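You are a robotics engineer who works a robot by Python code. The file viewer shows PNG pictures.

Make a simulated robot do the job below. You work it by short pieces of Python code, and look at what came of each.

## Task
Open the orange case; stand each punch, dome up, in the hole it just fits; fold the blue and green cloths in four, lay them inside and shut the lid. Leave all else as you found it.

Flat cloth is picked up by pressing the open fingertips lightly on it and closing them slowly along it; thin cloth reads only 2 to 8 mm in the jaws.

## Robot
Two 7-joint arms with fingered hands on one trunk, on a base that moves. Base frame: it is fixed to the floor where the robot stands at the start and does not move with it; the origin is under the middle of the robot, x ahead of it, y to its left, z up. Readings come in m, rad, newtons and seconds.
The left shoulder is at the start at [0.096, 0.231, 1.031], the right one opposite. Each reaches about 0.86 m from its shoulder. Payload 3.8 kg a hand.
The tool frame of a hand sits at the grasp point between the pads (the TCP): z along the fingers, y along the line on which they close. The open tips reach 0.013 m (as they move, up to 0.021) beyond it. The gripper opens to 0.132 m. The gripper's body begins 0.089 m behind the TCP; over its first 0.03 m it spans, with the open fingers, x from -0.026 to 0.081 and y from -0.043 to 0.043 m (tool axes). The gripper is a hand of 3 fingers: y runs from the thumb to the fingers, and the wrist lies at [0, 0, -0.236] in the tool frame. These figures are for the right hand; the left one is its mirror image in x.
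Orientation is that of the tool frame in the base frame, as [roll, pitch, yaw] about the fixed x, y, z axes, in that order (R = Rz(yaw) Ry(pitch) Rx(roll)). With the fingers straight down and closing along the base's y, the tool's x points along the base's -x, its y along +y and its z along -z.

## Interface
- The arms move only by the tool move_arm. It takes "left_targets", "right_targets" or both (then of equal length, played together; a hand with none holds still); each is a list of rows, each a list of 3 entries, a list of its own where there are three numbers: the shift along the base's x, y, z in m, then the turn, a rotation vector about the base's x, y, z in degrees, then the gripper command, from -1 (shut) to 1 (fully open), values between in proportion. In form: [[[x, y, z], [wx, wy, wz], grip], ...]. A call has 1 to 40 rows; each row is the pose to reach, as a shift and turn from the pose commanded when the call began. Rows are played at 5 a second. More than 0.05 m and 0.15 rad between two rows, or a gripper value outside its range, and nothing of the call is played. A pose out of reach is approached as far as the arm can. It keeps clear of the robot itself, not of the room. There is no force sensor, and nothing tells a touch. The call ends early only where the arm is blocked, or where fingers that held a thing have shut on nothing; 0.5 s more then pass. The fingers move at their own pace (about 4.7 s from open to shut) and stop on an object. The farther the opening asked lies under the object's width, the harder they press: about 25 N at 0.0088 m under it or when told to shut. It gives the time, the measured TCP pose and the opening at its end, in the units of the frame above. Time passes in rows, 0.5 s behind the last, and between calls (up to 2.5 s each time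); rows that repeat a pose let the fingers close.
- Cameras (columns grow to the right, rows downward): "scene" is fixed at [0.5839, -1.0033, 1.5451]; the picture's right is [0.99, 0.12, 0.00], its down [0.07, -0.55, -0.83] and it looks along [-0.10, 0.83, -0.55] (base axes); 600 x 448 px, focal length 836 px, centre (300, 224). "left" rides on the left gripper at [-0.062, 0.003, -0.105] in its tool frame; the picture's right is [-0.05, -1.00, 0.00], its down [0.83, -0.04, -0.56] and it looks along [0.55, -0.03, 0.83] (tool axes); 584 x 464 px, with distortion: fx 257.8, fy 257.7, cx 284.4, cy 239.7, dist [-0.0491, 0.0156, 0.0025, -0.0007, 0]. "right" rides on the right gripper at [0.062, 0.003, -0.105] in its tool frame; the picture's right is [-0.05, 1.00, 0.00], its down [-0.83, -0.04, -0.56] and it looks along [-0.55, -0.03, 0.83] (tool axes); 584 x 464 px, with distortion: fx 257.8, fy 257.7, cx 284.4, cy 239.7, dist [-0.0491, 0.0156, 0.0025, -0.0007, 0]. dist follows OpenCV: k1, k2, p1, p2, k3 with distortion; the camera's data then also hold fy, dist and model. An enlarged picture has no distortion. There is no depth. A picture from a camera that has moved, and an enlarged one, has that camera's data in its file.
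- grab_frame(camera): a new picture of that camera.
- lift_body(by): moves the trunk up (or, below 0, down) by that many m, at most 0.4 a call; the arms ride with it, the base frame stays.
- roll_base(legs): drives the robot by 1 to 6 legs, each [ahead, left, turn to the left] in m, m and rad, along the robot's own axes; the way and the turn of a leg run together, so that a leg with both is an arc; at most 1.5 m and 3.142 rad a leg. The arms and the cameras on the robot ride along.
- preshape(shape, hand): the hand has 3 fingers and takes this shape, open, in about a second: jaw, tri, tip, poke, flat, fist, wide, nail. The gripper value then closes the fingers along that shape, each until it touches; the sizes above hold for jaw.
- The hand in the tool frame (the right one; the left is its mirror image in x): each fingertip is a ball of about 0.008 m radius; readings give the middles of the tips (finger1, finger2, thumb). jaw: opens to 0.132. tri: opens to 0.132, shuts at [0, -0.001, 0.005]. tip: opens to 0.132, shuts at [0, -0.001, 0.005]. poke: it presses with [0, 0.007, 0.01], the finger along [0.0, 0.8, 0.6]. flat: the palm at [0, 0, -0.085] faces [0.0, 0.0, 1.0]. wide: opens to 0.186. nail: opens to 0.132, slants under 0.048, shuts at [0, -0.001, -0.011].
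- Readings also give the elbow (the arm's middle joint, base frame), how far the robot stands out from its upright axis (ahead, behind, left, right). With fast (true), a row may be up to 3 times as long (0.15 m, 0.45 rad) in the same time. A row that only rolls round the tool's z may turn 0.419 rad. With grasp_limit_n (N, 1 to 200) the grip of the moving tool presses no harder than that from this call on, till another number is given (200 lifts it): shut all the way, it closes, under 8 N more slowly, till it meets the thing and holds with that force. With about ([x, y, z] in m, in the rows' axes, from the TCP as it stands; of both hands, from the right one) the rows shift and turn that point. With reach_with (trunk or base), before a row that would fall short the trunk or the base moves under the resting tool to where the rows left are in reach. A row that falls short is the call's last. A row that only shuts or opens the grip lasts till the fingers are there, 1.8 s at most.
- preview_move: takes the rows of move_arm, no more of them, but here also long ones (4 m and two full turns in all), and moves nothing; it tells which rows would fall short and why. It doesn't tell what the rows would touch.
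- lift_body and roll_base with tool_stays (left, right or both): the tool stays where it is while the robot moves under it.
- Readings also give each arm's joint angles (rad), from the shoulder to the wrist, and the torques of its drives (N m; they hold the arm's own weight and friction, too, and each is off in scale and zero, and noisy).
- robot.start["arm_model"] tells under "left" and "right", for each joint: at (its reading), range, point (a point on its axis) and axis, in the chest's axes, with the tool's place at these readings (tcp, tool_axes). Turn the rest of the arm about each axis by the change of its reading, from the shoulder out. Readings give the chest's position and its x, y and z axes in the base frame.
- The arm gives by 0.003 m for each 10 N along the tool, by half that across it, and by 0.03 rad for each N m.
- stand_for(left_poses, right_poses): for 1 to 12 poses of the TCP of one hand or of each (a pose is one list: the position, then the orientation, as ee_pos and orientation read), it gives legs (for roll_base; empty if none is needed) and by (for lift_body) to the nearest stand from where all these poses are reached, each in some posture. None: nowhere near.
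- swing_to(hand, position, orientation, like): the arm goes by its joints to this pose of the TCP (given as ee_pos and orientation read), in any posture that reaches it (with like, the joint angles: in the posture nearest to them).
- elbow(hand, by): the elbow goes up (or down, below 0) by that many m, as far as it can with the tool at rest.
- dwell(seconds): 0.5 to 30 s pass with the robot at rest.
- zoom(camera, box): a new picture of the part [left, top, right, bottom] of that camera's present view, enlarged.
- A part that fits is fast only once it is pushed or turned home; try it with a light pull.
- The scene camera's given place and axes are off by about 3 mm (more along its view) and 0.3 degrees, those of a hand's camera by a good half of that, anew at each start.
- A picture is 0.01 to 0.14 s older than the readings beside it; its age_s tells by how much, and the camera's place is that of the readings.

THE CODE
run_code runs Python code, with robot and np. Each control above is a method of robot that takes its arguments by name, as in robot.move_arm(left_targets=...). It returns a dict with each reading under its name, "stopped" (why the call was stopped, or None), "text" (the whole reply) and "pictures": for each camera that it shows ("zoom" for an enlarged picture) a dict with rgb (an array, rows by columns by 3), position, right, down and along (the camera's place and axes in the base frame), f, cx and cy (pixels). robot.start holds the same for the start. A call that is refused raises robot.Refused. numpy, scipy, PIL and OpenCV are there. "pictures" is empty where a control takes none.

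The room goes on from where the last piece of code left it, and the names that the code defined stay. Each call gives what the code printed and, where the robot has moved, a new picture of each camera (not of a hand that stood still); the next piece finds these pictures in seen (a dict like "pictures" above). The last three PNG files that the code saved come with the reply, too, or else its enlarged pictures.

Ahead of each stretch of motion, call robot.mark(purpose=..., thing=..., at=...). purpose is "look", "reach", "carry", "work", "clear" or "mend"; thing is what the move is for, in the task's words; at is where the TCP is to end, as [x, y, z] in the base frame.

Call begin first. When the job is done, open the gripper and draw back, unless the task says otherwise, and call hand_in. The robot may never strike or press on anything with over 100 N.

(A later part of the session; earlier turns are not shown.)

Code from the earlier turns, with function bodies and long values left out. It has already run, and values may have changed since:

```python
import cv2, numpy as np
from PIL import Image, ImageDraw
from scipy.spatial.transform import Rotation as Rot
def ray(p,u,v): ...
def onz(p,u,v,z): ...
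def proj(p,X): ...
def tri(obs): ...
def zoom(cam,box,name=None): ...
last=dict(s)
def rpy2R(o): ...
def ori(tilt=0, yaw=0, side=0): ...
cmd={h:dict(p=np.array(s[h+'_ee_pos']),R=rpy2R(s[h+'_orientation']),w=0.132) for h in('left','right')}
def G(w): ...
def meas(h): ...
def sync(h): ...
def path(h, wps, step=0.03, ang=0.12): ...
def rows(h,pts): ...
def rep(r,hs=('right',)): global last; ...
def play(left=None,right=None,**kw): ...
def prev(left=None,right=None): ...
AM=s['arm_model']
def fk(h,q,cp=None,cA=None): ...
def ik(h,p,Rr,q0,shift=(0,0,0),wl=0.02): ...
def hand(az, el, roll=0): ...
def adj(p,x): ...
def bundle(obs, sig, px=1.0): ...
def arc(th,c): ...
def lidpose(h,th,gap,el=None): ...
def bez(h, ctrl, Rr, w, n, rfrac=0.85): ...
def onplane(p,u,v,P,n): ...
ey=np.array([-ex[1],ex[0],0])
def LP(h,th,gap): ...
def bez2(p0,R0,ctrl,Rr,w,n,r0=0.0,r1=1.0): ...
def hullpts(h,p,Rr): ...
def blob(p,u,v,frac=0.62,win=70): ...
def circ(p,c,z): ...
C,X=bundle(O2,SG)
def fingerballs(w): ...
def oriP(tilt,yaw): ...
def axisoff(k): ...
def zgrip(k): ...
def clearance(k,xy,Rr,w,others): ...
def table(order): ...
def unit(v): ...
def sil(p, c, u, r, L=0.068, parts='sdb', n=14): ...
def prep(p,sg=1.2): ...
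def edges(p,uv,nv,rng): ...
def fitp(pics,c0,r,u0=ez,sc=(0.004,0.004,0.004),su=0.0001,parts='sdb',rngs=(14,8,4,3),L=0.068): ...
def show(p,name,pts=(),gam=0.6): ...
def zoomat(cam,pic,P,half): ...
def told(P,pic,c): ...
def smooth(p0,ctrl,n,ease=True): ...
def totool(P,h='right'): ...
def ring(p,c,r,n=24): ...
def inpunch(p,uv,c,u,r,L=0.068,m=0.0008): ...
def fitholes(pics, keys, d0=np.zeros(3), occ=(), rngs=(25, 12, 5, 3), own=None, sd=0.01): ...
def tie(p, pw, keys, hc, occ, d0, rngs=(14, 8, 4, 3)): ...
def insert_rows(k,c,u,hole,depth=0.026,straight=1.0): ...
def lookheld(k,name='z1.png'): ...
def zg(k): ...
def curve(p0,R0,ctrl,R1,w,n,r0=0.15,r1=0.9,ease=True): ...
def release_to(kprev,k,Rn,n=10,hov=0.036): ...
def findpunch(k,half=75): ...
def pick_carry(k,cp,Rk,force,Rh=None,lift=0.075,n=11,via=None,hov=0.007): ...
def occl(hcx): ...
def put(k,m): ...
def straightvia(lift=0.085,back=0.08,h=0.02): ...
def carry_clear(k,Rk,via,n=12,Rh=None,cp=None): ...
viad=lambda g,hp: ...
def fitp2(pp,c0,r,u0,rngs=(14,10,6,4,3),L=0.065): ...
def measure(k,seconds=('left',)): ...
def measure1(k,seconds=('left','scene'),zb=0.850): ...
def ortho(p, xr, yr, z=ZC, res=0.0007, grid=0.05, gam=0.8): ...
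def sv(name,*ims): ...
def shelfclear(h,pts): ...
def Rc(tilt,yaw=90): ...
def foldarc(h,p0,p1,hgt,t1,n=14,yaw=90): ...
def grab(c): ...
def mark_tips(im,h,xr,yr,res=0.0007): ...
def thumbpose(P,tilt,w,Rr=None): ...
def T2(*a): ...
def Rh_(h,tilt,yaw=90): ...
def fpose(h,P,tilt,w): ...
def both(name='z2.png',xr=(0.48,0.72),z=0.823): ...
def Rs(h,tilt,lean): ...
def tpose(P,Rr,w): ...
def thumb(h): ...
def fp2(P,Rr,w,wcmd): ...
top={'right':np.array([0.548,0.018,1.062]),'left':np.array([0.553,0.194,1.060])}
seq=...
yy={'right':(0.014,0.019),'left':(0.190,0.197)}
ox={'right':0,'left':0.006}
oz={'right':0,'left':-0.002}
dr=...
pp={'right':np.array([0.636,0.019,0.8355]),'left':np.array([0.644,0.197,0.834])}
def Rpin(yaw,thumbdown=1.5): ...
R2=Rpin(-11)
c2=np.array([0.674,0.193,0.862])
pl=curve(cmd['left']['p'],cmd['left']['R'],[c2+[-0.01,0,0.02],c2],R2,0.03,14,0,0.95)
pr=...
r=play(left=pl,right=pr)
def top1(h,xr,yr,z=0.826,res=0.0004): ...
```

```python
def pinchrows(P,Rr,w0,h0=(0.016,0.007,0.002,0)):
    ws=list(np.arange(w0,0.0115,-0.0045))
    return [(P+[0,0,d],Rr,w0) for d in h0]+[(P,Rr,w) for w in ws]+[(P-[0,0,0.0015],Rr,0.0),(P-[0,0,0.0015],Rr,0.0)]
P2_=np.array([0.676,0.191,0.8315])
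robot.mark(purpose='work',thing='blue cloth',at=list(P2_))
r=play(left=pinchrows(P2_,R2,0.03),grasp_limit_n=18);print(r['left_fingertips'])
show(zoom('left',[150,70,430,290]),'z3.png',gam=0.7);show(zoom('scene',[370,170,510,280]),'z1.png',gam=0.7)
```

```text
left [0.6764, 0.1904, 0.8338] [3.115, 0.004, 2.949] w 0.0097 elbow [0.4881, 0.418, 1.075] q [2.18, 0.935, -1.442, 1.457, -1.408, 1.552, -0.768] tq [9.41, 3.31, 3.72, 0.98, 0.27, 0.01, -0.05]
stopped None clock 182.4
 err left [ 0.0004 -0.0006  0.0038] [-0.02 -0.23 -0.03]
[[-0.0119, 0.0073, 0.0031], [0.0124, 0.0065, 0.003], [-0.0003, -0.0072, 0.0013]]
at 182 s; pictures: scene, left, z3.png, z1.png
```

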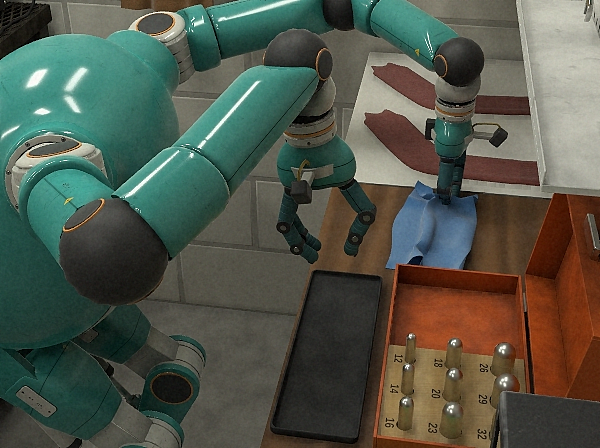

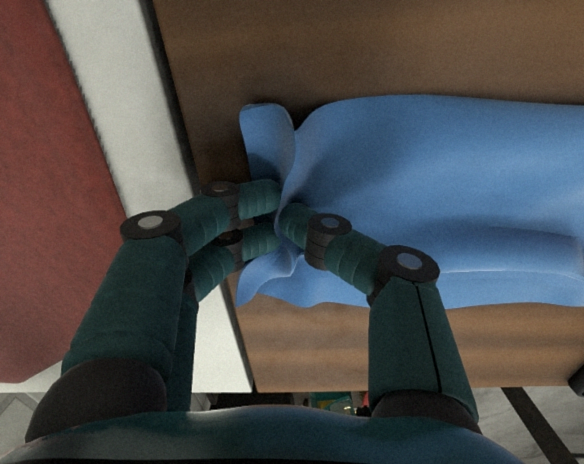

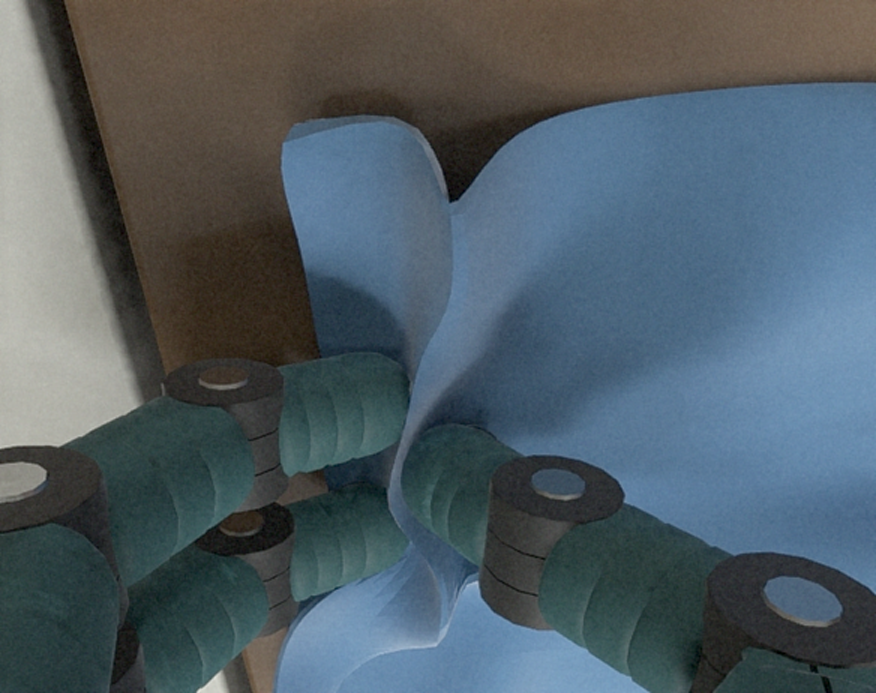

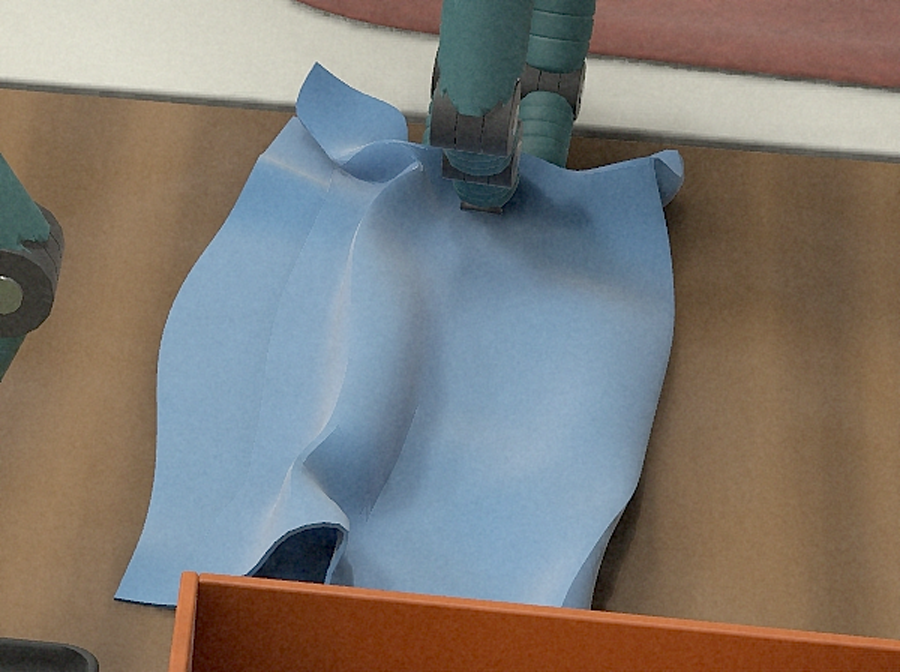

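```python
def RL(tilt,yaw=-2.7): return Rot.from_rotvec(-ey*np.radians(tilt))*ori(0,90+yaw)
p0=cmd['left']['p'];topL=np.array([0.612,0.10,1.10])
up=curve(p0,cmd['left']['R'],[p0+[0,-0.005,0.06],p0+[-0.02,-0.08,0.16],topL+[0.005,0,-0.04],topL],RL(15),0.0,20,0.3,1.0,ease=False)
print(shelfclear('left',up));prev(left=up)
robot.mark(purpose='carry',thing='blue cloth',at=list(topL))
r=play(left=up);print(r['left_fingertips'])
show(zoom('scene',[310,40,530,300]),'z1.png',gam=0.7)
```

```text
0.04
every row is in reach
left fingertips at the last pose, as now bent (base frame): [[0.606, 0.112, 1.095], [0.606, 0.088, 1.095], [0.619, 0.099, 1.101]]
left [0.6114, 0.0994, 1.1001] [-2.88, -0.003, -1.616] w 0.0062 elbow [0.4309, 0.36, 1.234] q [2.772, 0.85, -1.471, 1.405, -1.168, 1.723, 1.124] tq [9.52, 3.12, 4.07, -1.51, -0.21, 0.17, 0.02]
stopped None clock 186.8
 err left [-0.0006 -0.0006  0.0001] [-0.17  0.02  0.11]
[[-0.0122, 0.0068, 0.0033], [0.012, 0.0056, 0.0034], [0.0005, -0.0061, 0.0016]]
at 187 s; pictures: scene, left, z1.png
```

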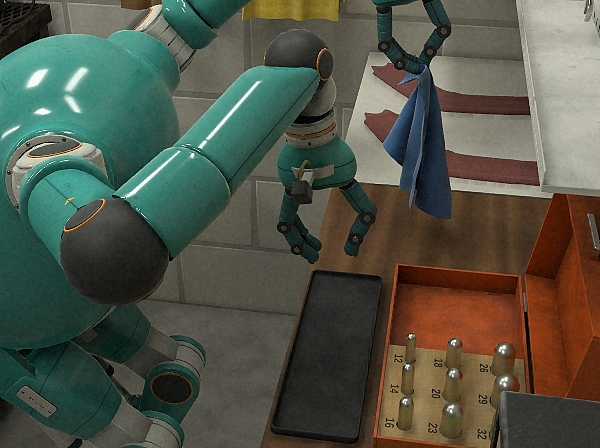

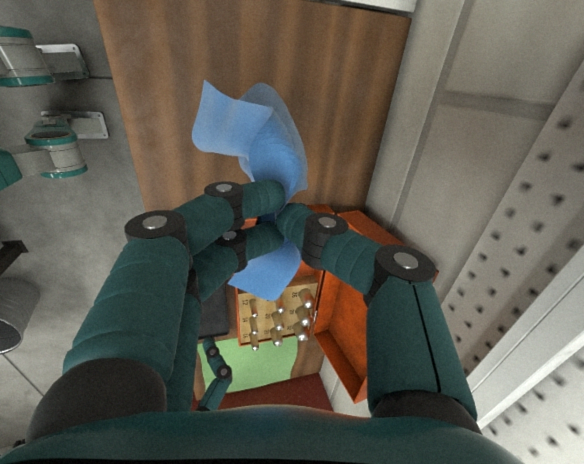

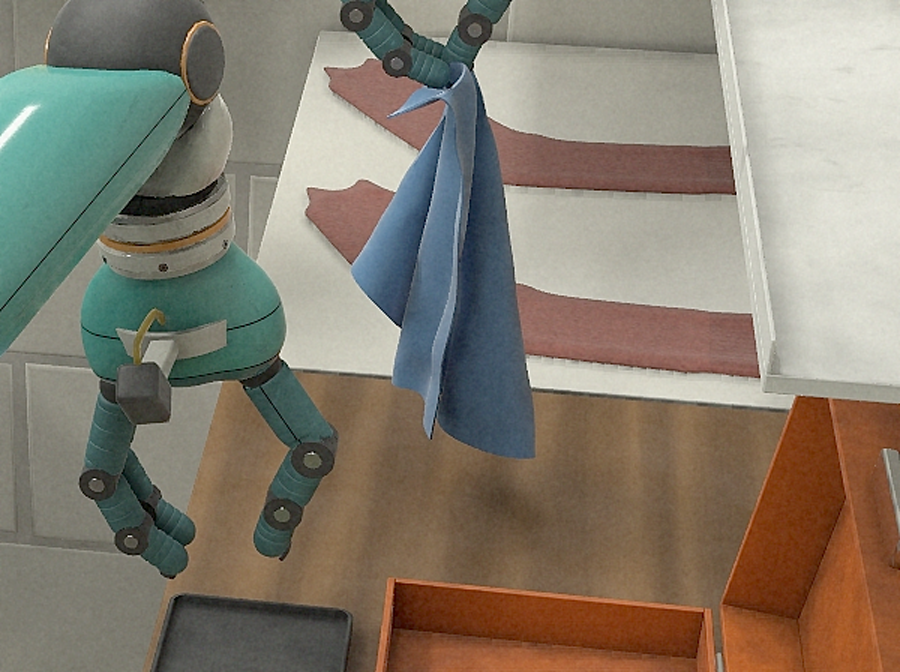

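```python
show(zoom('scene',[330,50,510,230]),'z1.png',gam=0.7);show(zoom('left',[140,60,400,320]),'z2.png',gam=0.7);Image.fromarray(grab('right')['rgb']).resize((876,696)).save('z3.png')
```

```text
at 189 s; pictures: z1.png, z2.png, z3.png
```

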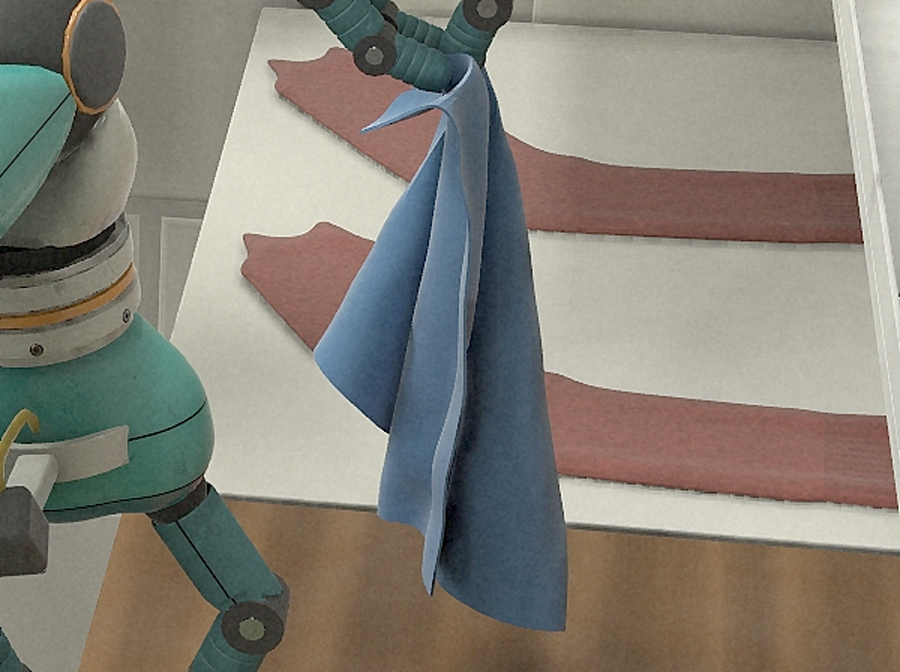

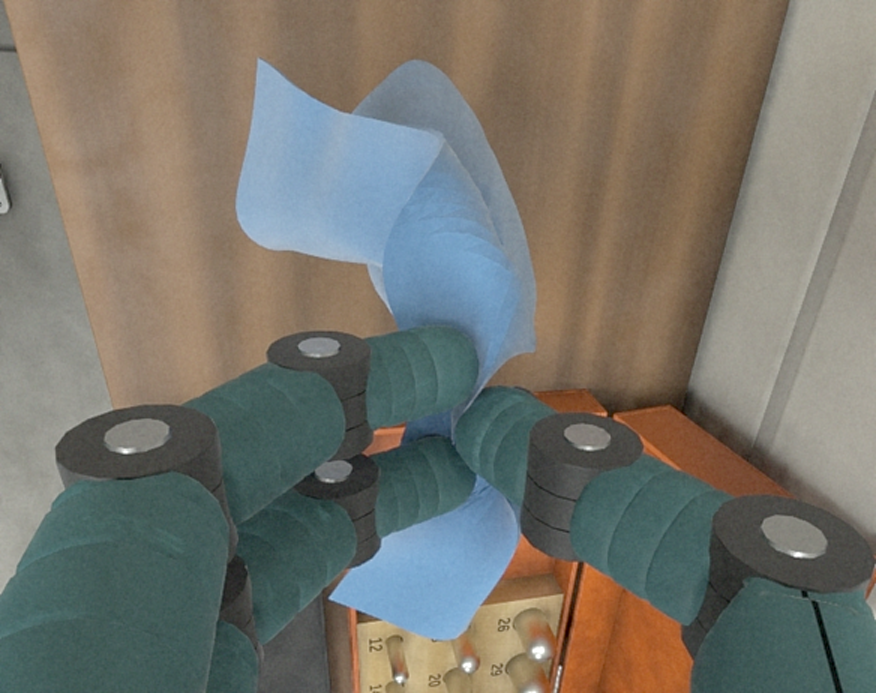

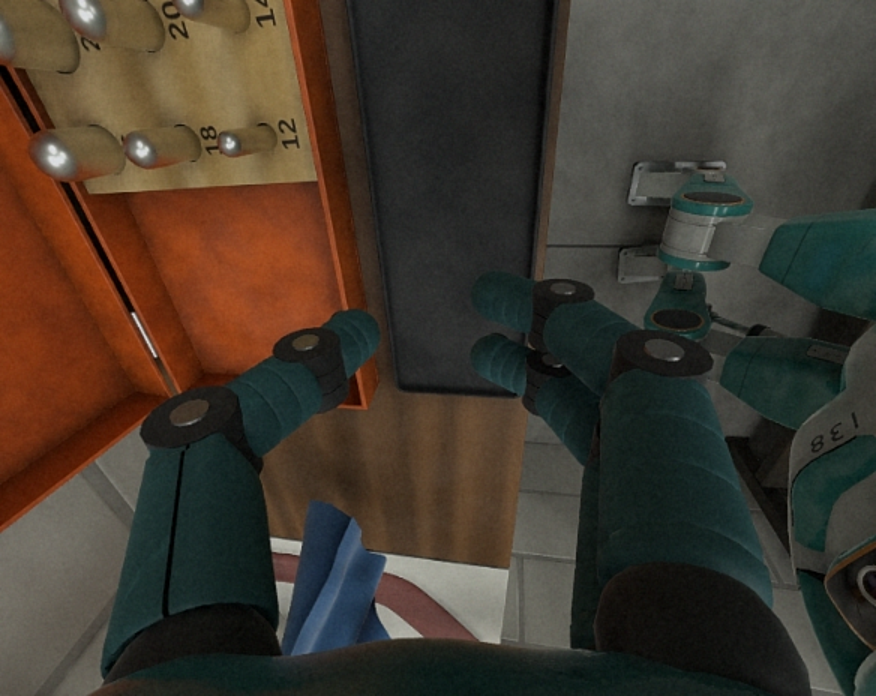

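```python
Qs=zoom('scene',[330,50,510,230]);qs=adj(Qs,C['s']);qs['position']=qs['position']+[0.001,0.002,0.001]
Ql=zoom('left',[140,60,400,320]);Qr=zoom('right',[160,310,300,440]);show(Qr,'z1.png',gam=0.6);show(Qs,'z2.png',gam=0.7);show(Ql,'z3.png',gam=0.7)
print('A',T2((qs,362,130),(Ql,330,600)))
for uv in((315,360),(388,432),(380,515),(432,595),(565,630)): print(uv,T2((qs,*uv),(Ql,260,60)),T2((qs,*uv),(Ql,238,215)))
```

```text
A (array([0.5835, 0.054 , 1.0849]), [0.0023, 0.0023])
(315, 360) (array([0.5776, 0.152 , 0.9387]), [0.0053, 0.0053]) (array([0.5709, 0.1106, 0.9607]), [0.002, 0.002])
(388, 432) (array([0.5935, 0.1506, 0.9076]), [0.0108, 0.0108]) (array([0.5854, 0.1043, 0.9347]), [0.0183, 0.0183])
(380, 515) (array([0.593 , 0.149 , 0.8682]), [0.0105, 0.0105]) (array([0.5838, 0.0968, 0.9005]), [0.0189, 0.0189])
(432, 595) (array([0.6051, 0.1468, 0.8318]), [0.0229, 0.0229]) (array([0.5944, 0.0891, 0.8701]), [0.0315, 0.0315])
(565, 630) (array([0.6336, 0.1428, 0.8231]), [0.0516, 0.0516]) (array([0.6212, 0.0835, 0.8643]), [0.0589, 0.0589])
at 189 s; pictures: z1.png, z2.png, z3.png
```

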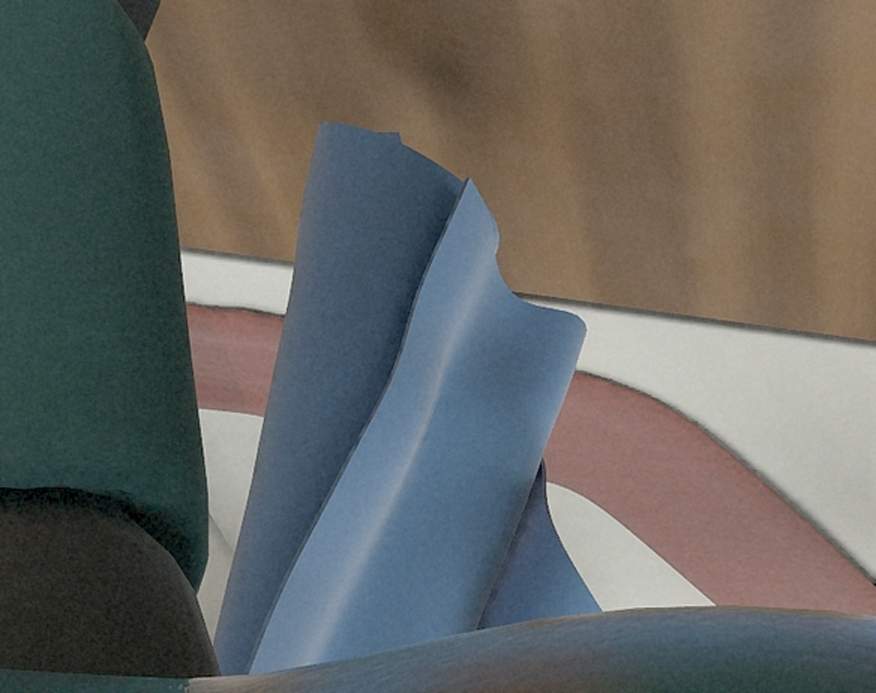

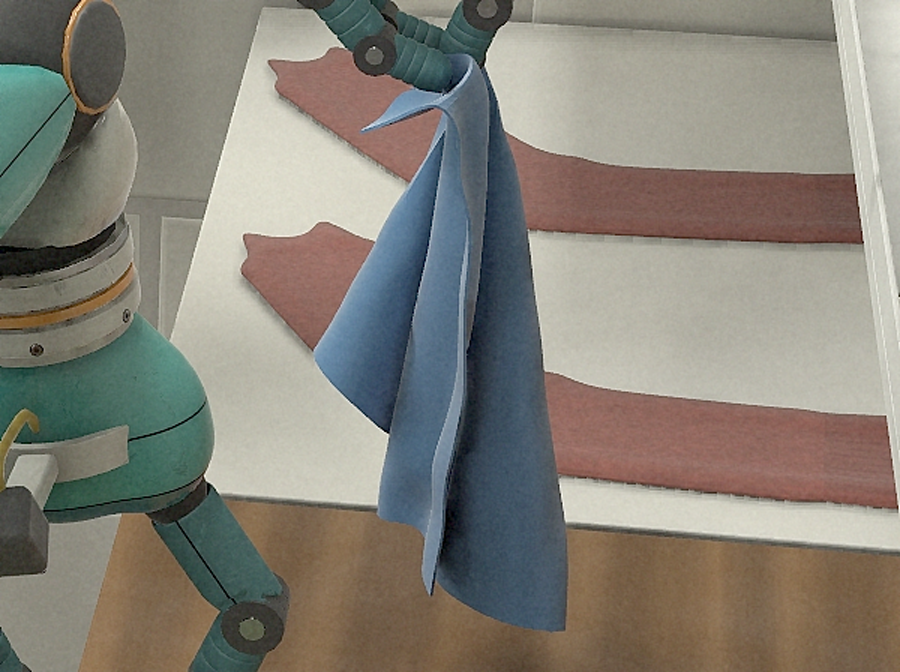

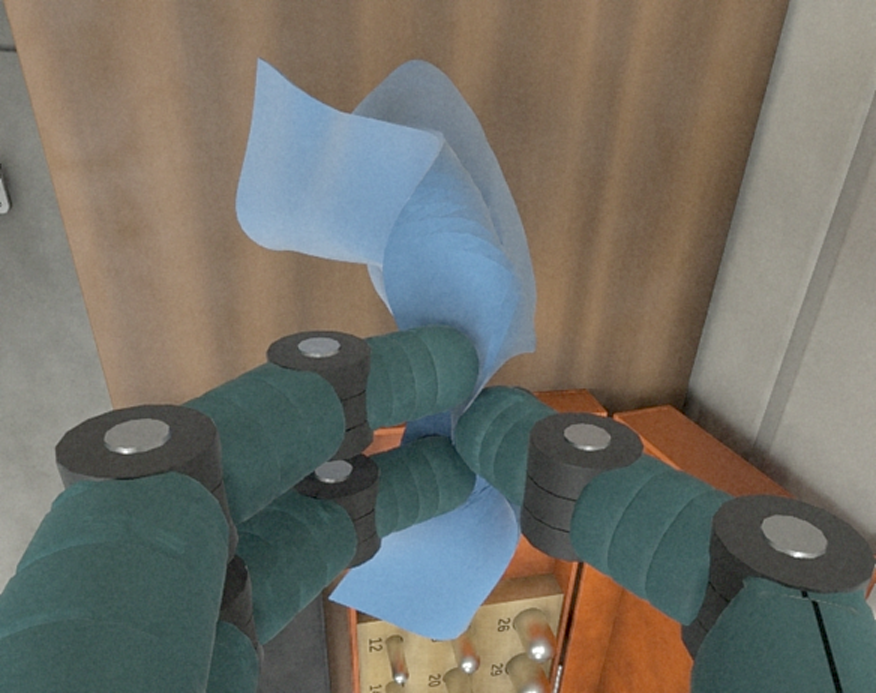

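```python
import inspect
ps=grab('scene'); pl=grab('left'); pr=grab('right')
show(ps,'s.png'); show(pl,'l.png'); show(pr,'r.png')
```

```text
at 189 s; pictures: s.png, l.png, r.png
```

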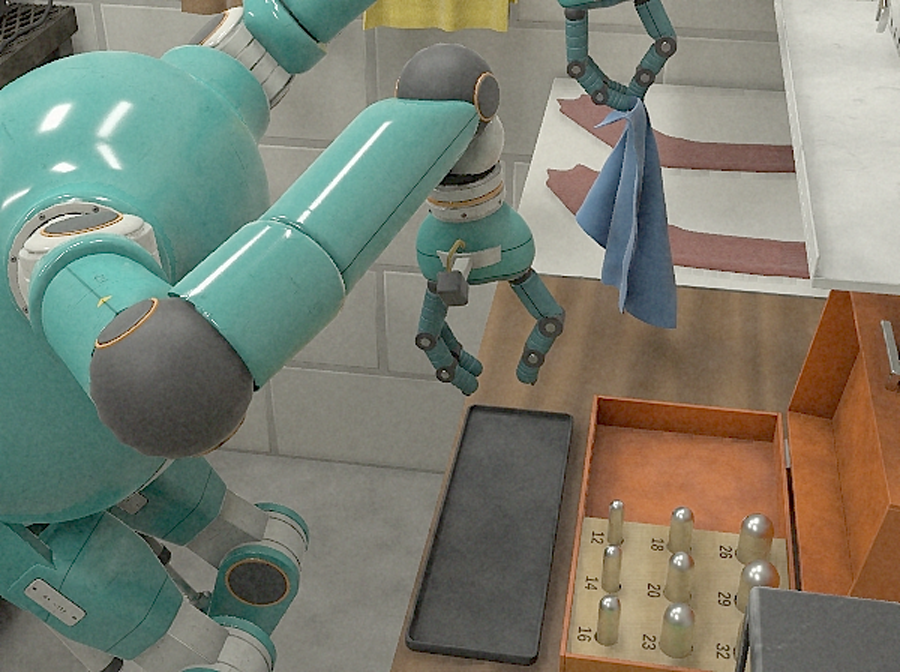

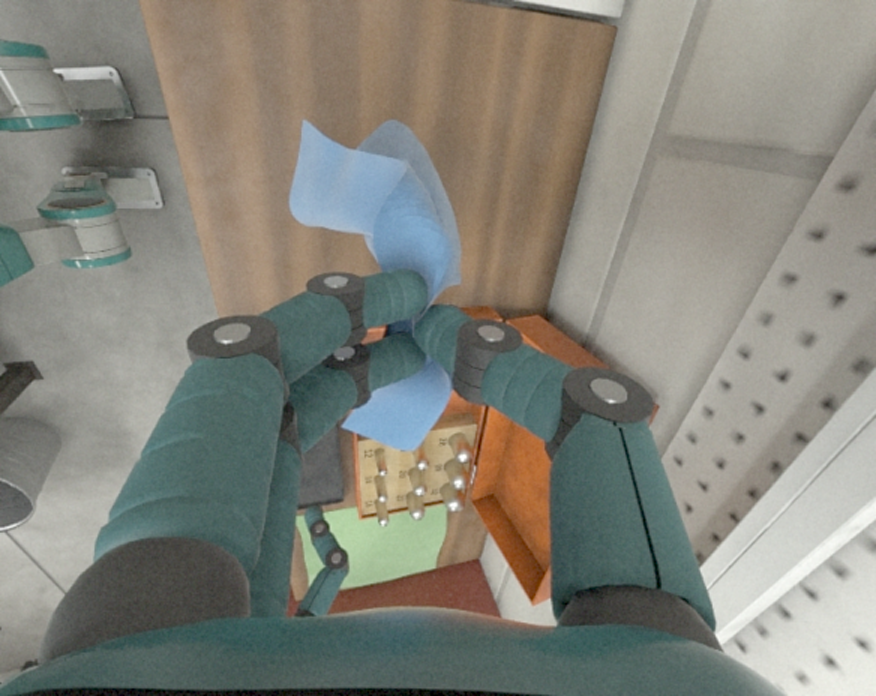

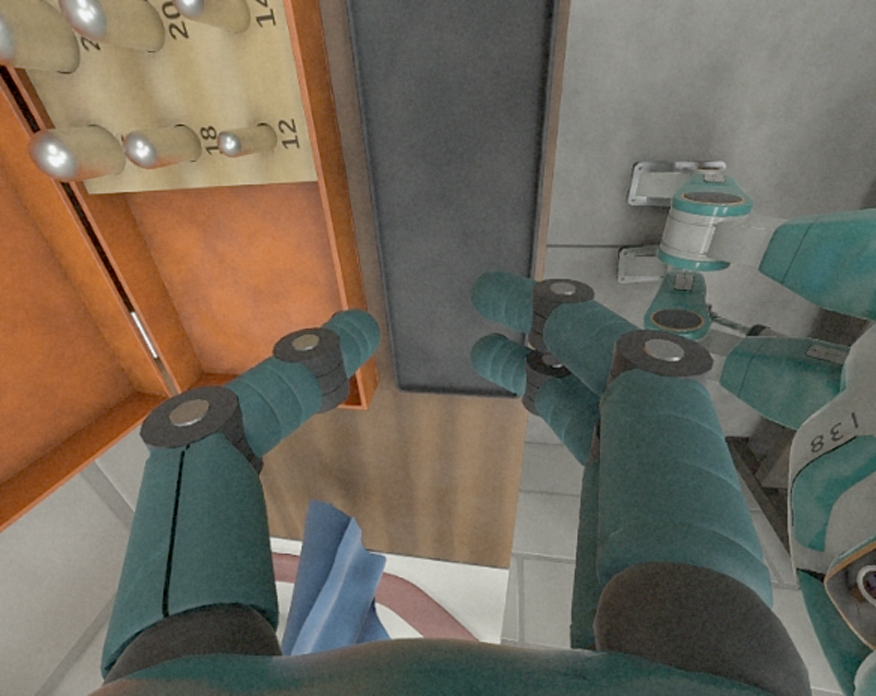

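```python
z1=zoom('scene',(340,40,500,240),'z1.png')
z2=zoom('left',(170,60,350,320),'z2.png')
z3=zoom('right',(150,310,310,464),'z3.png')
print(z1['rgb'].shape,z2['rgb'].shape,z3['rgb'].shape)
print(last.keys())
```

```text
(448, 600, 3) (462, 584, 3) (462, 584, 3)
dict_keys(['stopped', 'text', 'clock', 'left_ee_pos', 'left_orientation', 'left_grip_width', 'left_shape', 'left_fingertips', 'left_joint angles', 'left_joint torques', 'left_elbow', 'right_ee_pos', 'right_orientation', 'right_grip_width', 'right_shape', 'right_fingertips', 'right_joint angles', 'right_joint torques', 'right_elbow', "left joints allow a turn about the tool's z of", 'trunk travel left (down, up)', 'robot x, y, heading', 'stands out', 'chest position', 'chest axes', 'pictures'])
at 189 s; pictures: z1.png, z2.png, z3.png
```

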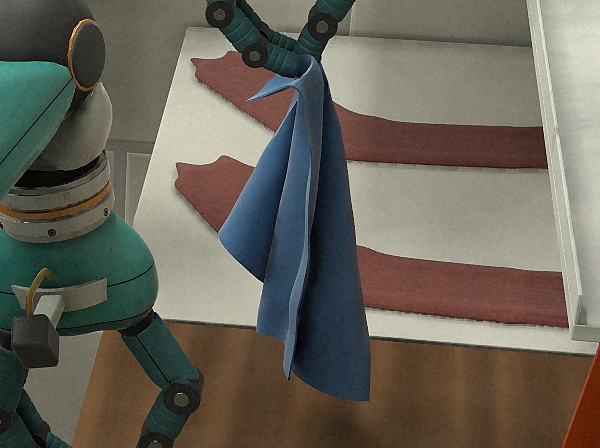

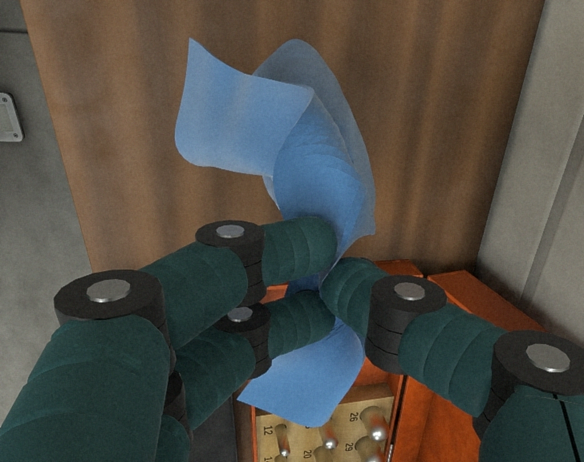

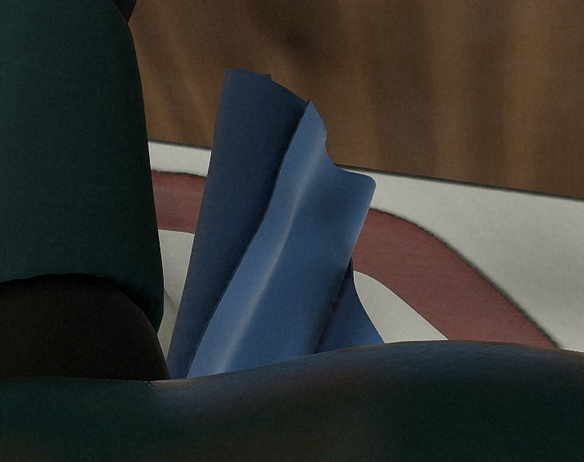

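```python
z1a=adj(z1,C['s'])
print('B?',tri([(z2,190,38),(z1a,219,238)]))
print('bend?',tri([(z2,178,150),(z1a,219,238)]))
print('C',tri([(z2,375,235),(z1a,369,401)]),tri([(z2,375,235),(z3,230,70)]),tri([(z1a,369,401),(z3,230,70)]))
print('D',tri([(z1a,289,380),(z3,310,100)]))
print('x',tri([(z1a,257,332),(z3,375,180)]))
print('A',tri([(z1a,247,101),(z2,238,400)]))
print(last["left joints allow a turn about the tool's z of"], last['left_joint angles'], last['right_joint angles'], last['chest position'], last['stands out'], last['trunk travel left (down, up)'])
a=zoom('scene',(370,90,450,190)); b=zoom('left',(200,70,320,200))
def gm(p,g=0.6): return (255*(p['rgb']/255.)**g).astype(np.uint8)
sv('z1.png',gm(a),gm(b,1.0))
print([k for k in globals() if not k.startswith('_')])
```

```text
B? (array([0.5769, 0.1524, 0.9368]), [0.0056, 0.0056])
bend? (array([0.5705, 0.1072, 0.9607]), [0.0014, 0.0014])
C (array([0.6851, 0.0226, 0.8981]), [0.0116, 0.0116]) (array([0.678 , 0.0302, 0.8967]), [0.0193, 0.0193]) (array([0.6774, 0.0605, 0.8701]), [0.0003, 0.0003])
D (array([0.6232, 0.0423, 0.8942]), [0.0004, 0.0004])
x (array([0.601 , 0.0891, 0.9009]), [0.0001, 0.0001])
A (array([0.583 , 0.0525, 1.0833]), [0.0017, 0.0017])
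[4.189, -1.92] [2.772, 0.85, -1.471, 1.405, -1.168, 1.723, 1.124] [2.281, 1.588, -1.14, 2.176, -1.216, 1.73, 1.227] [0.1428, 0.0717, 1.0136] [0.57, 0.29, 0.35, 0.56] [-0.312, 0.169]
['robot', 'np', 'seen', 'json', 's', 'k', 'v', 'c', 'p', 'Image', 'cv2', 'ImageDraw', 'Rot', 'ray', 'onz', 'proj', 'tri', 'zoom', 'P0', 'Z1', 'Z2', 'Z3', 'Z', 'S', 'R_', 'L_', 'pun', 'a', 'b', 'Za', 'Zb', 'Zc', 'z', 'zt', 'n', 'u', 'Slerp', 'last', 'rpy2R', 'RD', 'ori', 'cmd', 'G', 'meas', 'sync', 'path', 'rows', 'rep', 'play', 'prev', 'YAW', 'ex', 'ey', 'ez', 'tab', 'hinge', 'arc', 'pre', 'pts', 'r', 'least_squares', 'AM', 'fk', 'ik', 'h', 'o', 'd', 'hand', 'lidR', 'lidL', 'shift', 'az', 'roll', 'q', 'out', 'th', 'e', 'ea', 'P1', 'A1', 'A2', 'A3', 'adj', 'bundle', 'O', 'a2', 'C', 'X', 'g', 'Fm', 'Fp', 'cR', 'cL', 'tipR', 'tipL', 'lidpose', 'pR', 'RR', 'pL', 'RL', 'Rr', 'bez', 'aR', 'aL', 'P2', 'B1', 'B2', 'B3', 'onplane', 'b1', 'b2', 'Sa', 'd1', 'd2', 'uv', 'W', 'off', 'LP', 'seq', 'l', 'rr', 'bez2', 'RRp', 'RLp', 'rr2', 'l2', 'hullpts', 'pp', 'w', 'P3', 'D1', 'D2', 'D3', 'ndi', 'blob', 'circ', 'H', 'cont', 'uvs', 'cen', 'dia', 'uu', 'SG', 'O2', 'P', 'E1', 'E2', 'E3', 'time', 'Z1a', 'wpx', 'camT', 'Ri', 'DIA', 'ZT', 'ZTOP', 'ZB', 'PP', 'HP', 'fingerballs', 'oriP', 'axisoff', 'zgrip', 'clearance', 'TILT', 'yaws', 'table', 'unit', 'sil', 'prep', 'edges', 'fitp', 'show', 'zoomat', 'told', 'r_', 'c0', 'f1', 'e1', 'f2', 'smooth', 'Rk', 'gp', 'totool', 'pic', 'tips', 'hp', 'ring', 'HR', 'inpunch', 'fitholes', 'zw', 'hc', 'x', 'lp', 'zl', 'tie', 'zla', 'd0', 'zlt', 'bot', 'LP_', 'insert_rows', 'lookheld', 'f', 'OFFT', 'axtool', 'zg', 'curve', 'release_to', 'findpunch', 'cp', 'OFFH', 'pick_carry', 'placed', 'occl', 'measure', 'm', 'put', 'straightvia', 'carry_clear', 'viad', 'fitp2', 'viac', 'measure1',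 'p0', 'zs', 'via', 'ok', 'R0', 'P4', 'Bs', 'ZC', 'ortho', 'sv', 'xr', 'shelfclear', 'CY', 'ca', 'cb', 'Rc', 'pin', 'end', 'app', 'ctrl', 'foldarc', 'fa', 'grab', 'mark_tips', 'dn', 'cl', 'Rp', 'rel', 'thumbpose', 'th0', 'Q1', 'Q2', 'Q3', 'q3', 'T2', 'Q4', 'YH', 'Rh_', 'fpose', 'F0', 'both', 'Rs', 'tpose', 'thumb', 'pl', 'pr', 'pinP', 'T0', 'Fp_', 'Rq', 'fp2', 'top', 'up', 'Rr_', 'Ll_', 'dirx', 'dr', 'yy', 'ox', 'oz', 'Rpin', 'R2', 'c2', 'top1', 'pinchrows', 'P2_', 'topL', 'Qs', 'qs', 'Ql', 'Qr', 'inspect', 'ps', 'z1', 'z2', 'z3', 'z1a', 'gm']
at 189 s; pictures: z1.png
```

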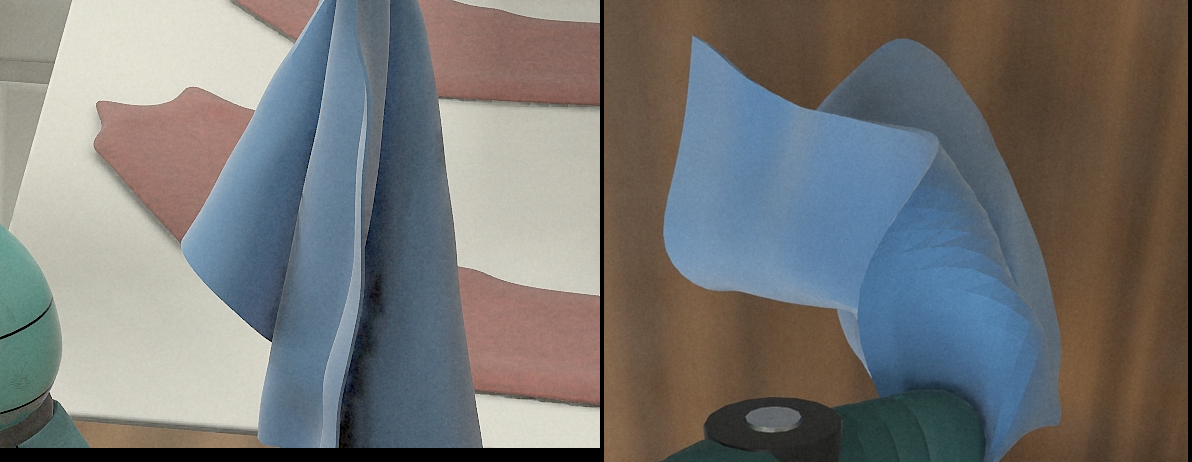

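```python
print(np.array(AM['right']['range']).T, np.array(AM['left']['range']).T)
def lean(az,t,yaw):
    # vertical hand of that yaw, tips leaned by t deg toward azimuth az
    a=np.radians(az);ax=np.array([np.sin(a),-np.cos(a),0])
    return Rot.from_rotvec(ax*np.radians(t))*ori(0,yaw)
def segd(a,b,c,d):
    t=np.linspace(0,1,15)[:,None];A=a+(b-a)*t;B=c+(d-c)*t
    return np.linalg.norm(A[:,None]-B[None],axis=2).min()
def caps(h,p,Rr,J):
    sx=1 if h=='right' else -1;f=lambda q:p+Rr.apply(q)
    return [(J[3],J[5],0.048),(f([0,0,-0.236]),f([0,0,-0.12]),0.045),(f([sx*0.065,0,-0.108]),f([sx*0.04,0,-0.13]),0.022),(f([-sx*0.035,0,-0.14]),f([-sx*0.035,0,-0.17]),0.024),(f([0,0.045,-0.05]),f([0,-0.045,-0.05]),0.02)]
def chk(L,Rr,shift,qL=None,qR=None):
    qL=np.array(last['left_joint angles']) if qL is None else qL;qR=np.array(last['right_joint angles']) if qR is None else qR
    a=ik('left',np.array(L[0]),L[1],qL,shift);b=ik('right',np.array(Rr[0]),Rr[1],qR,shift)
    d=min(segd(c[0],c[1],e[0],e[1])-c[2]-e[2] for c in caps('left',np.array(L[0]),L[1],a[3]) for e in caps('right',np.array(Rr[0]),Rr[1],b[3]))
    print('L',a[0].round(2),round(a[1],3),round(a[2],2),'el',a[3][3].round(2),'| R',b[0].round(2),round(b[1],3),round(b[2],2),'el',b[3][3].round(2),'gap',round(d,3),'shelf',shelfclear('left',[(np.array(L[0]),L[1],0)]))
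    return a[0],b[0]
print(fk('left',np.array(last['left_joint angles']))[2].round(3)); print(fk('right',np.array(last['right_joint angles']))[2].round(3))
for shift in [(0,0,0),(-0.08,0,0),(-0.1,0.05,0.08)]:
    print(shift)
    L1=([0.635,0.06,1.10],lean(-10,18,177))
    q=chk(L1,([0.54,-0.015,0.965],hand(40,15,180)),shift)
    q=chk(L1,([0.59,0.03,0.95],hand(40,15,180)),shift,*q)
    q=chk(([0.635,0.04,1.05],lean(-10,18,177)),([0.46,0.04,1.06],lean(45,35,177)),shift,*q)
    q=chk(([0.635,0.13,0.93],lean(-10,18,177)),([0.46,0.13,0.94],lean(45,35,177)),shift,*q)
    q=chk(([0.635,0.06,0.835],lean(-10,18,177)),([0.46,0.05,0.835],lean(55,40,177)),shift,*q)
```

```text
[[-1.1519 -0.4014 -2.5656  0.0349 -2.8623 -2.0071 -3.002 ]
 [ 2.9671  2.5656  2.5656  2.5133  2.8623  2.0071  3.002 ]] [[-1.1519 -0.4014 -2.5656  0.0349 -2.8623 -2.0071 -3.002 ]
 [ 2.9671  2.5656  2.5656  2.5133  2.8623  2.0071  3.002 ]]
[[0.16  0.246 1.003]
 [0.186 0.303 1.031]
 [0.257 0.329 1.091]
 [0.431 0.36  1.234]
 [0.483 0.286 1.276]
 [0.55  0.103 1.329]
 [0.565 0.102 1.276]]
[[ 0.16  -0.102  1.003]
 [ 0.19  -0.161  1.022]
 [ 0.231 -0.245  1.049]
 [ 0.348 -0.425  1.125]
 [ 0.405 -0.351  1.16 ]
 [ 0.479 -0.167  1.203]
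 [ 0.489 -0.168  1.149]]
(0, 0, 0)
L [ 2.75  0.75 -1.46  1.29 -1.23  1.67  2.68] 0.0 0.0 el [0.44 0.33 1.23] | R [ 0.97  1.1  -0.    2.49 -2.01  1.01 -1.11] 0.034 0.18 el [ 0.34 -0.42  0.87] gap 0.152 shelf 0.095
L [ 2.73  0.74 -1.41  1.29 -1.26  1.7   2.69] 0.0 0.0 el [0.44 0.33 1.22] | R [ 1.04  0.31 -0.02  2.49 -2.55  1.54 -1.43] 0.01 0.03 el [ 0.36 -0.21  0.74] gap 0.108 shelf 0.095
L [ 2.65  0.72 -1.42  1.39 -1.31  1.62  2.78] 0.0 0.0 el [0.46 0.32 1.2 ] | R [ 2.26  1.06 -0.62  2.3  -1.35  1.69  0.35] 0.0 0.0 el [ 0.46 -0.31  1.12] gap 0.054 shelf 0.088
L [ 2.41  1.01 -1.44  1.82 -1.48  1.45  2.86] 0.0 0.0 el [0.47 0.43 1.14] | R [ 2.27  0.82 -1.07  2.39 -1.76  1.48  0.61] 0.0 0.0 el [ 0.49 -0.23  1.11] gap 0.054 shelf 0.105
L [ 2.05  0.72 -1.19  1.75 -1.84  1.59  2.98] 0.0 0.0 el [0.51 0.36 1.03] | R [ 1.22  0.49 -0.34  2.49 -2.13  1.99 -0.08] 0.021 0.11 el [ 0.41 -0.24  0.79] gap 0.062 shelf 0.16
(-0.08, 0, 0)
L [ 2.7   0.57 -1.5   0.84 -1.28  1.68  2.38] 0.0 0.0 el [0.37 0.27 1.21] | R [ 1.4   1.48 -0.7   2.47 -2.59  0.72 -0.42] 0.0 0.0 el [ 0.27 -0.44  1.  ] gap 0.152 shelf 0.095
L [ 2.69  0.57 -1.46  0.84 -1.32  1.7   2.39] 0.0 0.0 el [0.38 0.27 1.21] | R [ 1.35  1.11 -0.59  2.28 -2.55  0.88 -0.73] 0.0 0.0 el [ 0.33 -0.39  0.92] gap 0.108 shelf 0.095
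L [ 2.61  0.58 -1.45  0.98 -1.36  1.62  2.49] 0.0 0.0 el [0.39 0.28 1.19] | R [ 2.27  1.13 -0.82  2.1  -1.42  1.55  0.07] 0.0 0.0 el [ 0.37 -0.33  1.13] gap 0.054 shelf 0.088
L [ 2.38  0.9  -1.46  1.47 -1.49  1.43  2.62] 0.0 0.0 el [0.4  0.39 1.13] | R [ 2.21  0.89 -1.12  2.18 -1.78  1.37  0.33] 0.0 0.0 el [ 0.41 -0.26  1.09] gap 0.054 shelf 0.105
L [ 2.24  0.69 -1.47  1.41 -1.65  1.34  2.76] 0.0 0.0 el [0.43 0.34 1.08] | R [ 1.77  1.2  -1.09  2.41 -2.03  1.07  0.21] 0.0 0.0 el [ 0.36 -0.37  1.01] gap 0.062 shelf 0.16
(-0.1, 0.05, 0.08)
L [ 2.59  0.45 -1.52  0.81 -1.33  1.55  2.44] 0.0 0.0 el [0.37 0.29 1.25] | R [ 0.85  1.35 -0.36  2.34 -2.58  0.53 -0.77] 0.0 0.0 el [ 0.2  -0.41  1.  ] gap 0.152 shelf 0.095
L [ 2.58  0.45 -1.48  0.81 -1.38  1.57  2.44] 0.0 0.0 el [0.37 0.29 1.25] | R [ 0.97  0.97 -0.35  2.17 -2.47  0.72 -1.13] 0.0 0.0 el [ 0.24 -0.34  0.91] gap 0.108 shelf 0.095
L [ 2.5   0.42 -1.47  0.87 -1.43  1.5   2.52] 0.0 0.0 el [0.38 0.29 1.22] | R [ 1.91  1.26 -0.68  2.25 -1.55  1.48 -0.04] 0.0 0.0 el [ 0.33 -0.33  1.13] gap 0.054 shelf 0.088
L [ 2.26  0.72 -1.48  1.35 -1.61  1.34  2.66] 0.0 0.0 el [0.4  0.4  1.16] | R [ 1.9   1.   -1.07  2.28 -1.98  1.33  0.23] 0.0 0.0 el [ 0.38 -0.26  1.09] gap 0.054 shelf 0.105
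L [ 2.12  0.46 -1.48  1.15 -1.76  1.26  2.72] 0.0 0.0 el [0.41 0.33 1.1 ] | R [ 1.43  1.28 -1.02  2.34 -2.15  0.91 -0.01] 0.0 0.0 el [ 0.29 -0.36  1.03] gap 0.062 shelf 0.16
at 189 s; pictures: none, as the robot has not moved
```

```python
robot.mark(purpose='mend',thing='blue cloth',at=[0.515,-0.035,0.975])
r=robot.roll_base(legs=[[-0.08,0,0]],tool_stays='left');rep(r,('left','right'));print(r['robot x, y, heading'],r['chest position'])
sync('left');sync('right')
RL1=lean(-10,15,177);RR1=hand(40,15,180)
n=18
Lp=curve(cmd['left']['p'],cmd['left']['R'],[[0.635,0.06,1.11]],RL1,0.0,n,0,0.9,ease=False)
Rp_=curve(cmd['right']['p'],cmd['right']['R'],[[0.47,-0.08,0.98],[0.512,-0.037,0.975]],RR1,0.06,n,0,1.0,ease=False)
prev(Lp,Rp_)
```

```text
left [0.6138, 0.1005, 1.0995] [-2.876, -0.004, -1.618] w 0.0062 elbow [0.372, 0.315, 1.216] q [2.71, 0.702, -1.499, 1.014, -1.257, 1.735, 0.859] tq [11.04, 4.46, 4.03, -0.61, -0.25, -0.03, 0.0]
right [0.4417, -0.1697, 0.9697] [-2.97, 0.0, -1.641] w 0.0286 elbow [0.2701, -0.4241, 1.1247] q [2.279, 1.588, -1.14, 2.176, -1.216, 1.73, 1.227] tq [8.69, 1.2, 5.34, -3.03, -0.08, 0.06, -0.07]
stopped None clock 191.4
[0.0128, 0.0728, 0.003] [0.0644, 0.0716, 1.0137]
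right hand would fall short: row 8, 9, 10, 11, 12, 13, 14, 15, 16, 17, 18 (row 8: joint 4, 6 at its end (1 is at the shoulder); short by 0.008 m and 0.122 rad; another posture of the arm reaches the last pose; with reach_with the robot looks for a place from which the rows are in reach)
left fingertips at the last pose, as now bent (base frame): [[0.623, 0.054, 1.105], [0.646, 0.054, 1.111], [0.635, 0.066, 1.109]]
right fingertips at the last pose, as now bent (base frame): [[0.532, -0.049, 0.985], [0.528, -0.054, 0.962], [0.499, -0.016, 0.974]]
at 192 s; pictures: scene, right
```

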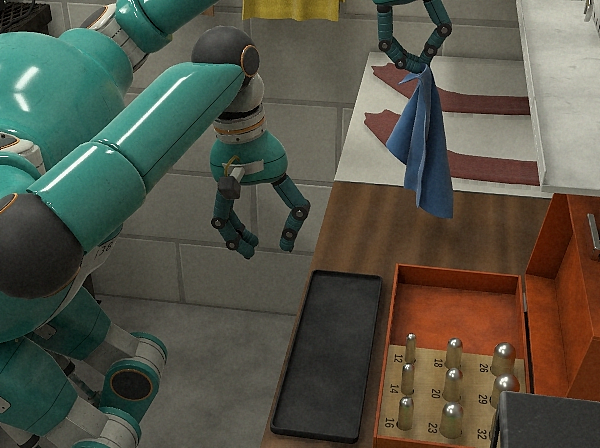

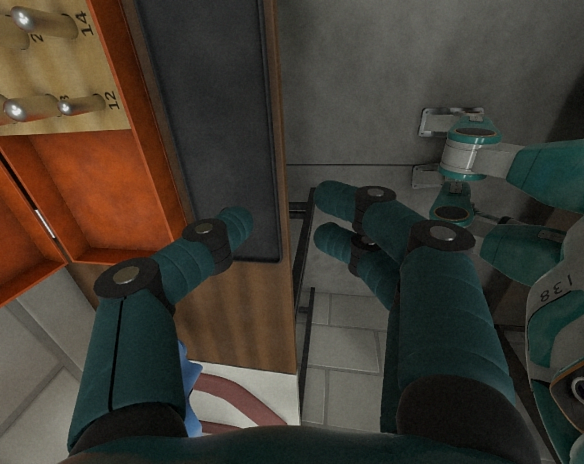

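```python
B0=np.array([0.584,0.024,0.96])
for az,el,back in [(45,20,0.065),(50,25,0.065),(50,15,0.07)]:
    RR1=hand(az,el,180);zdir=RR1.apply([0,0,1]);pre=B0-zdir*back
    Rp_=curve(cmd['right']['p'],cmd['right']['R'],[[0.54,-0.12,0.99],pre],RR1,0.06,18,0.05,1.0,ease=False)
    print(az,el,pre, [round(float(np.linalg.norm(p-0.236*R.apply([0,0,1])-[0.11,-0.161,1.022])),2) for p,R,w in Rp_])
    prev(Lp,Rp_+[(pre+zdir*0.04,RR1,0.06),(pre+zdir*0.08,RR1,0.06)])
```

```text
45 20 [ 0.5408 -0.0192  0.9822] [0.35, 0.34, 0.33, 0.32, 0.31, 0.3, 0.29, 0.28, 0.27, 0.26, 0.26, 0.25, 0.25, 0.25, 0.25, 0.26, 0.27, 0.28]
Traceback (most recent call last):
  File "code89", line 6, in <module>
    prev(Lp,Rp_+[(pre+zdir*0.04,RR1,0.06),(pre+zdir*0.08,RR1,0.06)])
    ~~~~^^^^^^^^^^^^^^^^^^^^^^^^^^^^^^^^^^^^^^^^^^^^^^^^^^^^^^^^^^^^
  File "code7", line 46, in prev
    print(robot.preview_move(**a)['text'])
          ~~~~~~~~~~~~~~~~~~^^^^^
Refused: give rows for one hand, or as many for the one as for the other
at 192 s; pictures: none, as the robot has not moved
```

```python
def prev(left=None,right=None):
    n=max(len(x) for x in(left,right) if x)
    a={h+'_targets':rows(h,list(x)+[x[-1]]*(n-len(x))) for h,x in(('left',left),('right',right)) if x}
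    print('\n'.join(l for l in robot.preview_move(**a)['text'].split('\n') if 'fingertips at' not in l))
for az,el,back in [(45,20,0.065),(50,25,0.065),(50,15,0.07)]:
    RR1=hand(az,el,180);zdir=RR1.apply([0,0,1]);pre=B0-zdir*back
    Rp_=curve(cmd['right']['p'],cmd['right']['R'],[[0.55,-0.11,0.99],pre],RR1,0.06,18,0.05,1.0,ease=False)
    print(az,el,pre, [round(float(np.linalg.norm(p-0.236*R.apply([0,0,1])-[0.11,-0.161,1.022])),2) for p,R,w in Rp_])
    prev(Lp,Rp_+[(pre+zdir*0.04,RR1,0.06),(pre+zdir*0.08,RR1,0.06)])
```

```text
45 20 [ 0.5408 -0.0192  0.9822] [0.35, 0.35, 0.34, 0.33, 0.32, 0.31, 0.3, 0.29, 0.28, 0.27, 0.26, 0.26, 0.25, 0.25, 0.26, 0.26, 0.27, 0.28]
every row is in reach
50 25 [ 0.5461 -0.0211  0.9875] [0.35, 0.35, 0.34, 0.33, 0.32, 0.31, 0.3, 0.29, 0.29, 0.28, 0.28, 0.27, 0.27, 0.28, 0.28, 0.29, 0.3, 0.31]
every row is in reach
50 15 [ 0.5405 -0.0278  0.9781] [0.35, 0.34, 0.33, 0.32, 0.31, 0.3, 0.29, 0.27, 0.26, 0.25, 0.25, 0.24, 0.24, 0.25, 0.25, 0.26, 0.27, 0.29]
every row is in reach
at 192 s; pictures: scene
```

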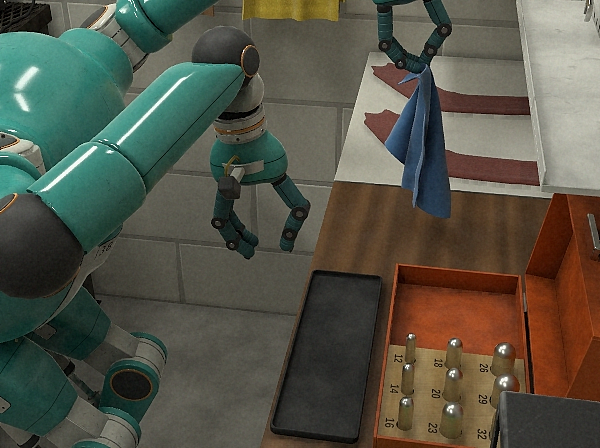

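```python
RR1=hand(45,20,180);zdir=RR1.apply([0,0,1]);pre=B0-zdir*0.072
Rp_=curve(cmd['right']['p'],cmd['right']['R'],[[0.55,-0.11,0.99],pre],RR1,0.06,18,0.05,1.0,ease=False)
robot.mark(purpose='reach',thing='blue cloth',at=list(map(float,pre)))
r=play(Lp,Rp_)
ps=adj(grab('scene'),C['s']); pl=grab('left'); pr=grab('right')
z1=adj(zoom('scene',(360,90,520,260)),C['s'])
sv('s.png',gm(z1)); show(pl,'l.png'); show(pr,'r.png')
```

```text
left [0.6346, 0.06, 1.1101] [3.112, -0.258, -0.051] w 0.0032 elbow [0.367, 0.2449, 1.2139] q [2.747, 0.487, -1.59, 0.642, -1.182, 1.737, 2.269] tq [11.39, 5.77, 2.78, -0.79, -0.15, -0.14, 0.01]
right [0.5353, -0.0238, 0.9851] [3.128, -1.224, 0.798] w 0.0591 elbow [0.247, -0.449, 1.085] q [1.923, 1.686, -1.194, 2.433, -2.323, 0.492, -0.508] tq [7.79, 3.37, 5.95, -1.62, -0.43, -0.24, 0.0]
stopped None clock 196.1
 err left [-0.0004  0.      0.0001] [ 0.17  0.09 -0.12]
 err right [-0.0009  0.      0.0005] [-0.09 -0.28 -0.01]
at 197 s; pictures: scene, right, left, s.png, l.png, r.png
```

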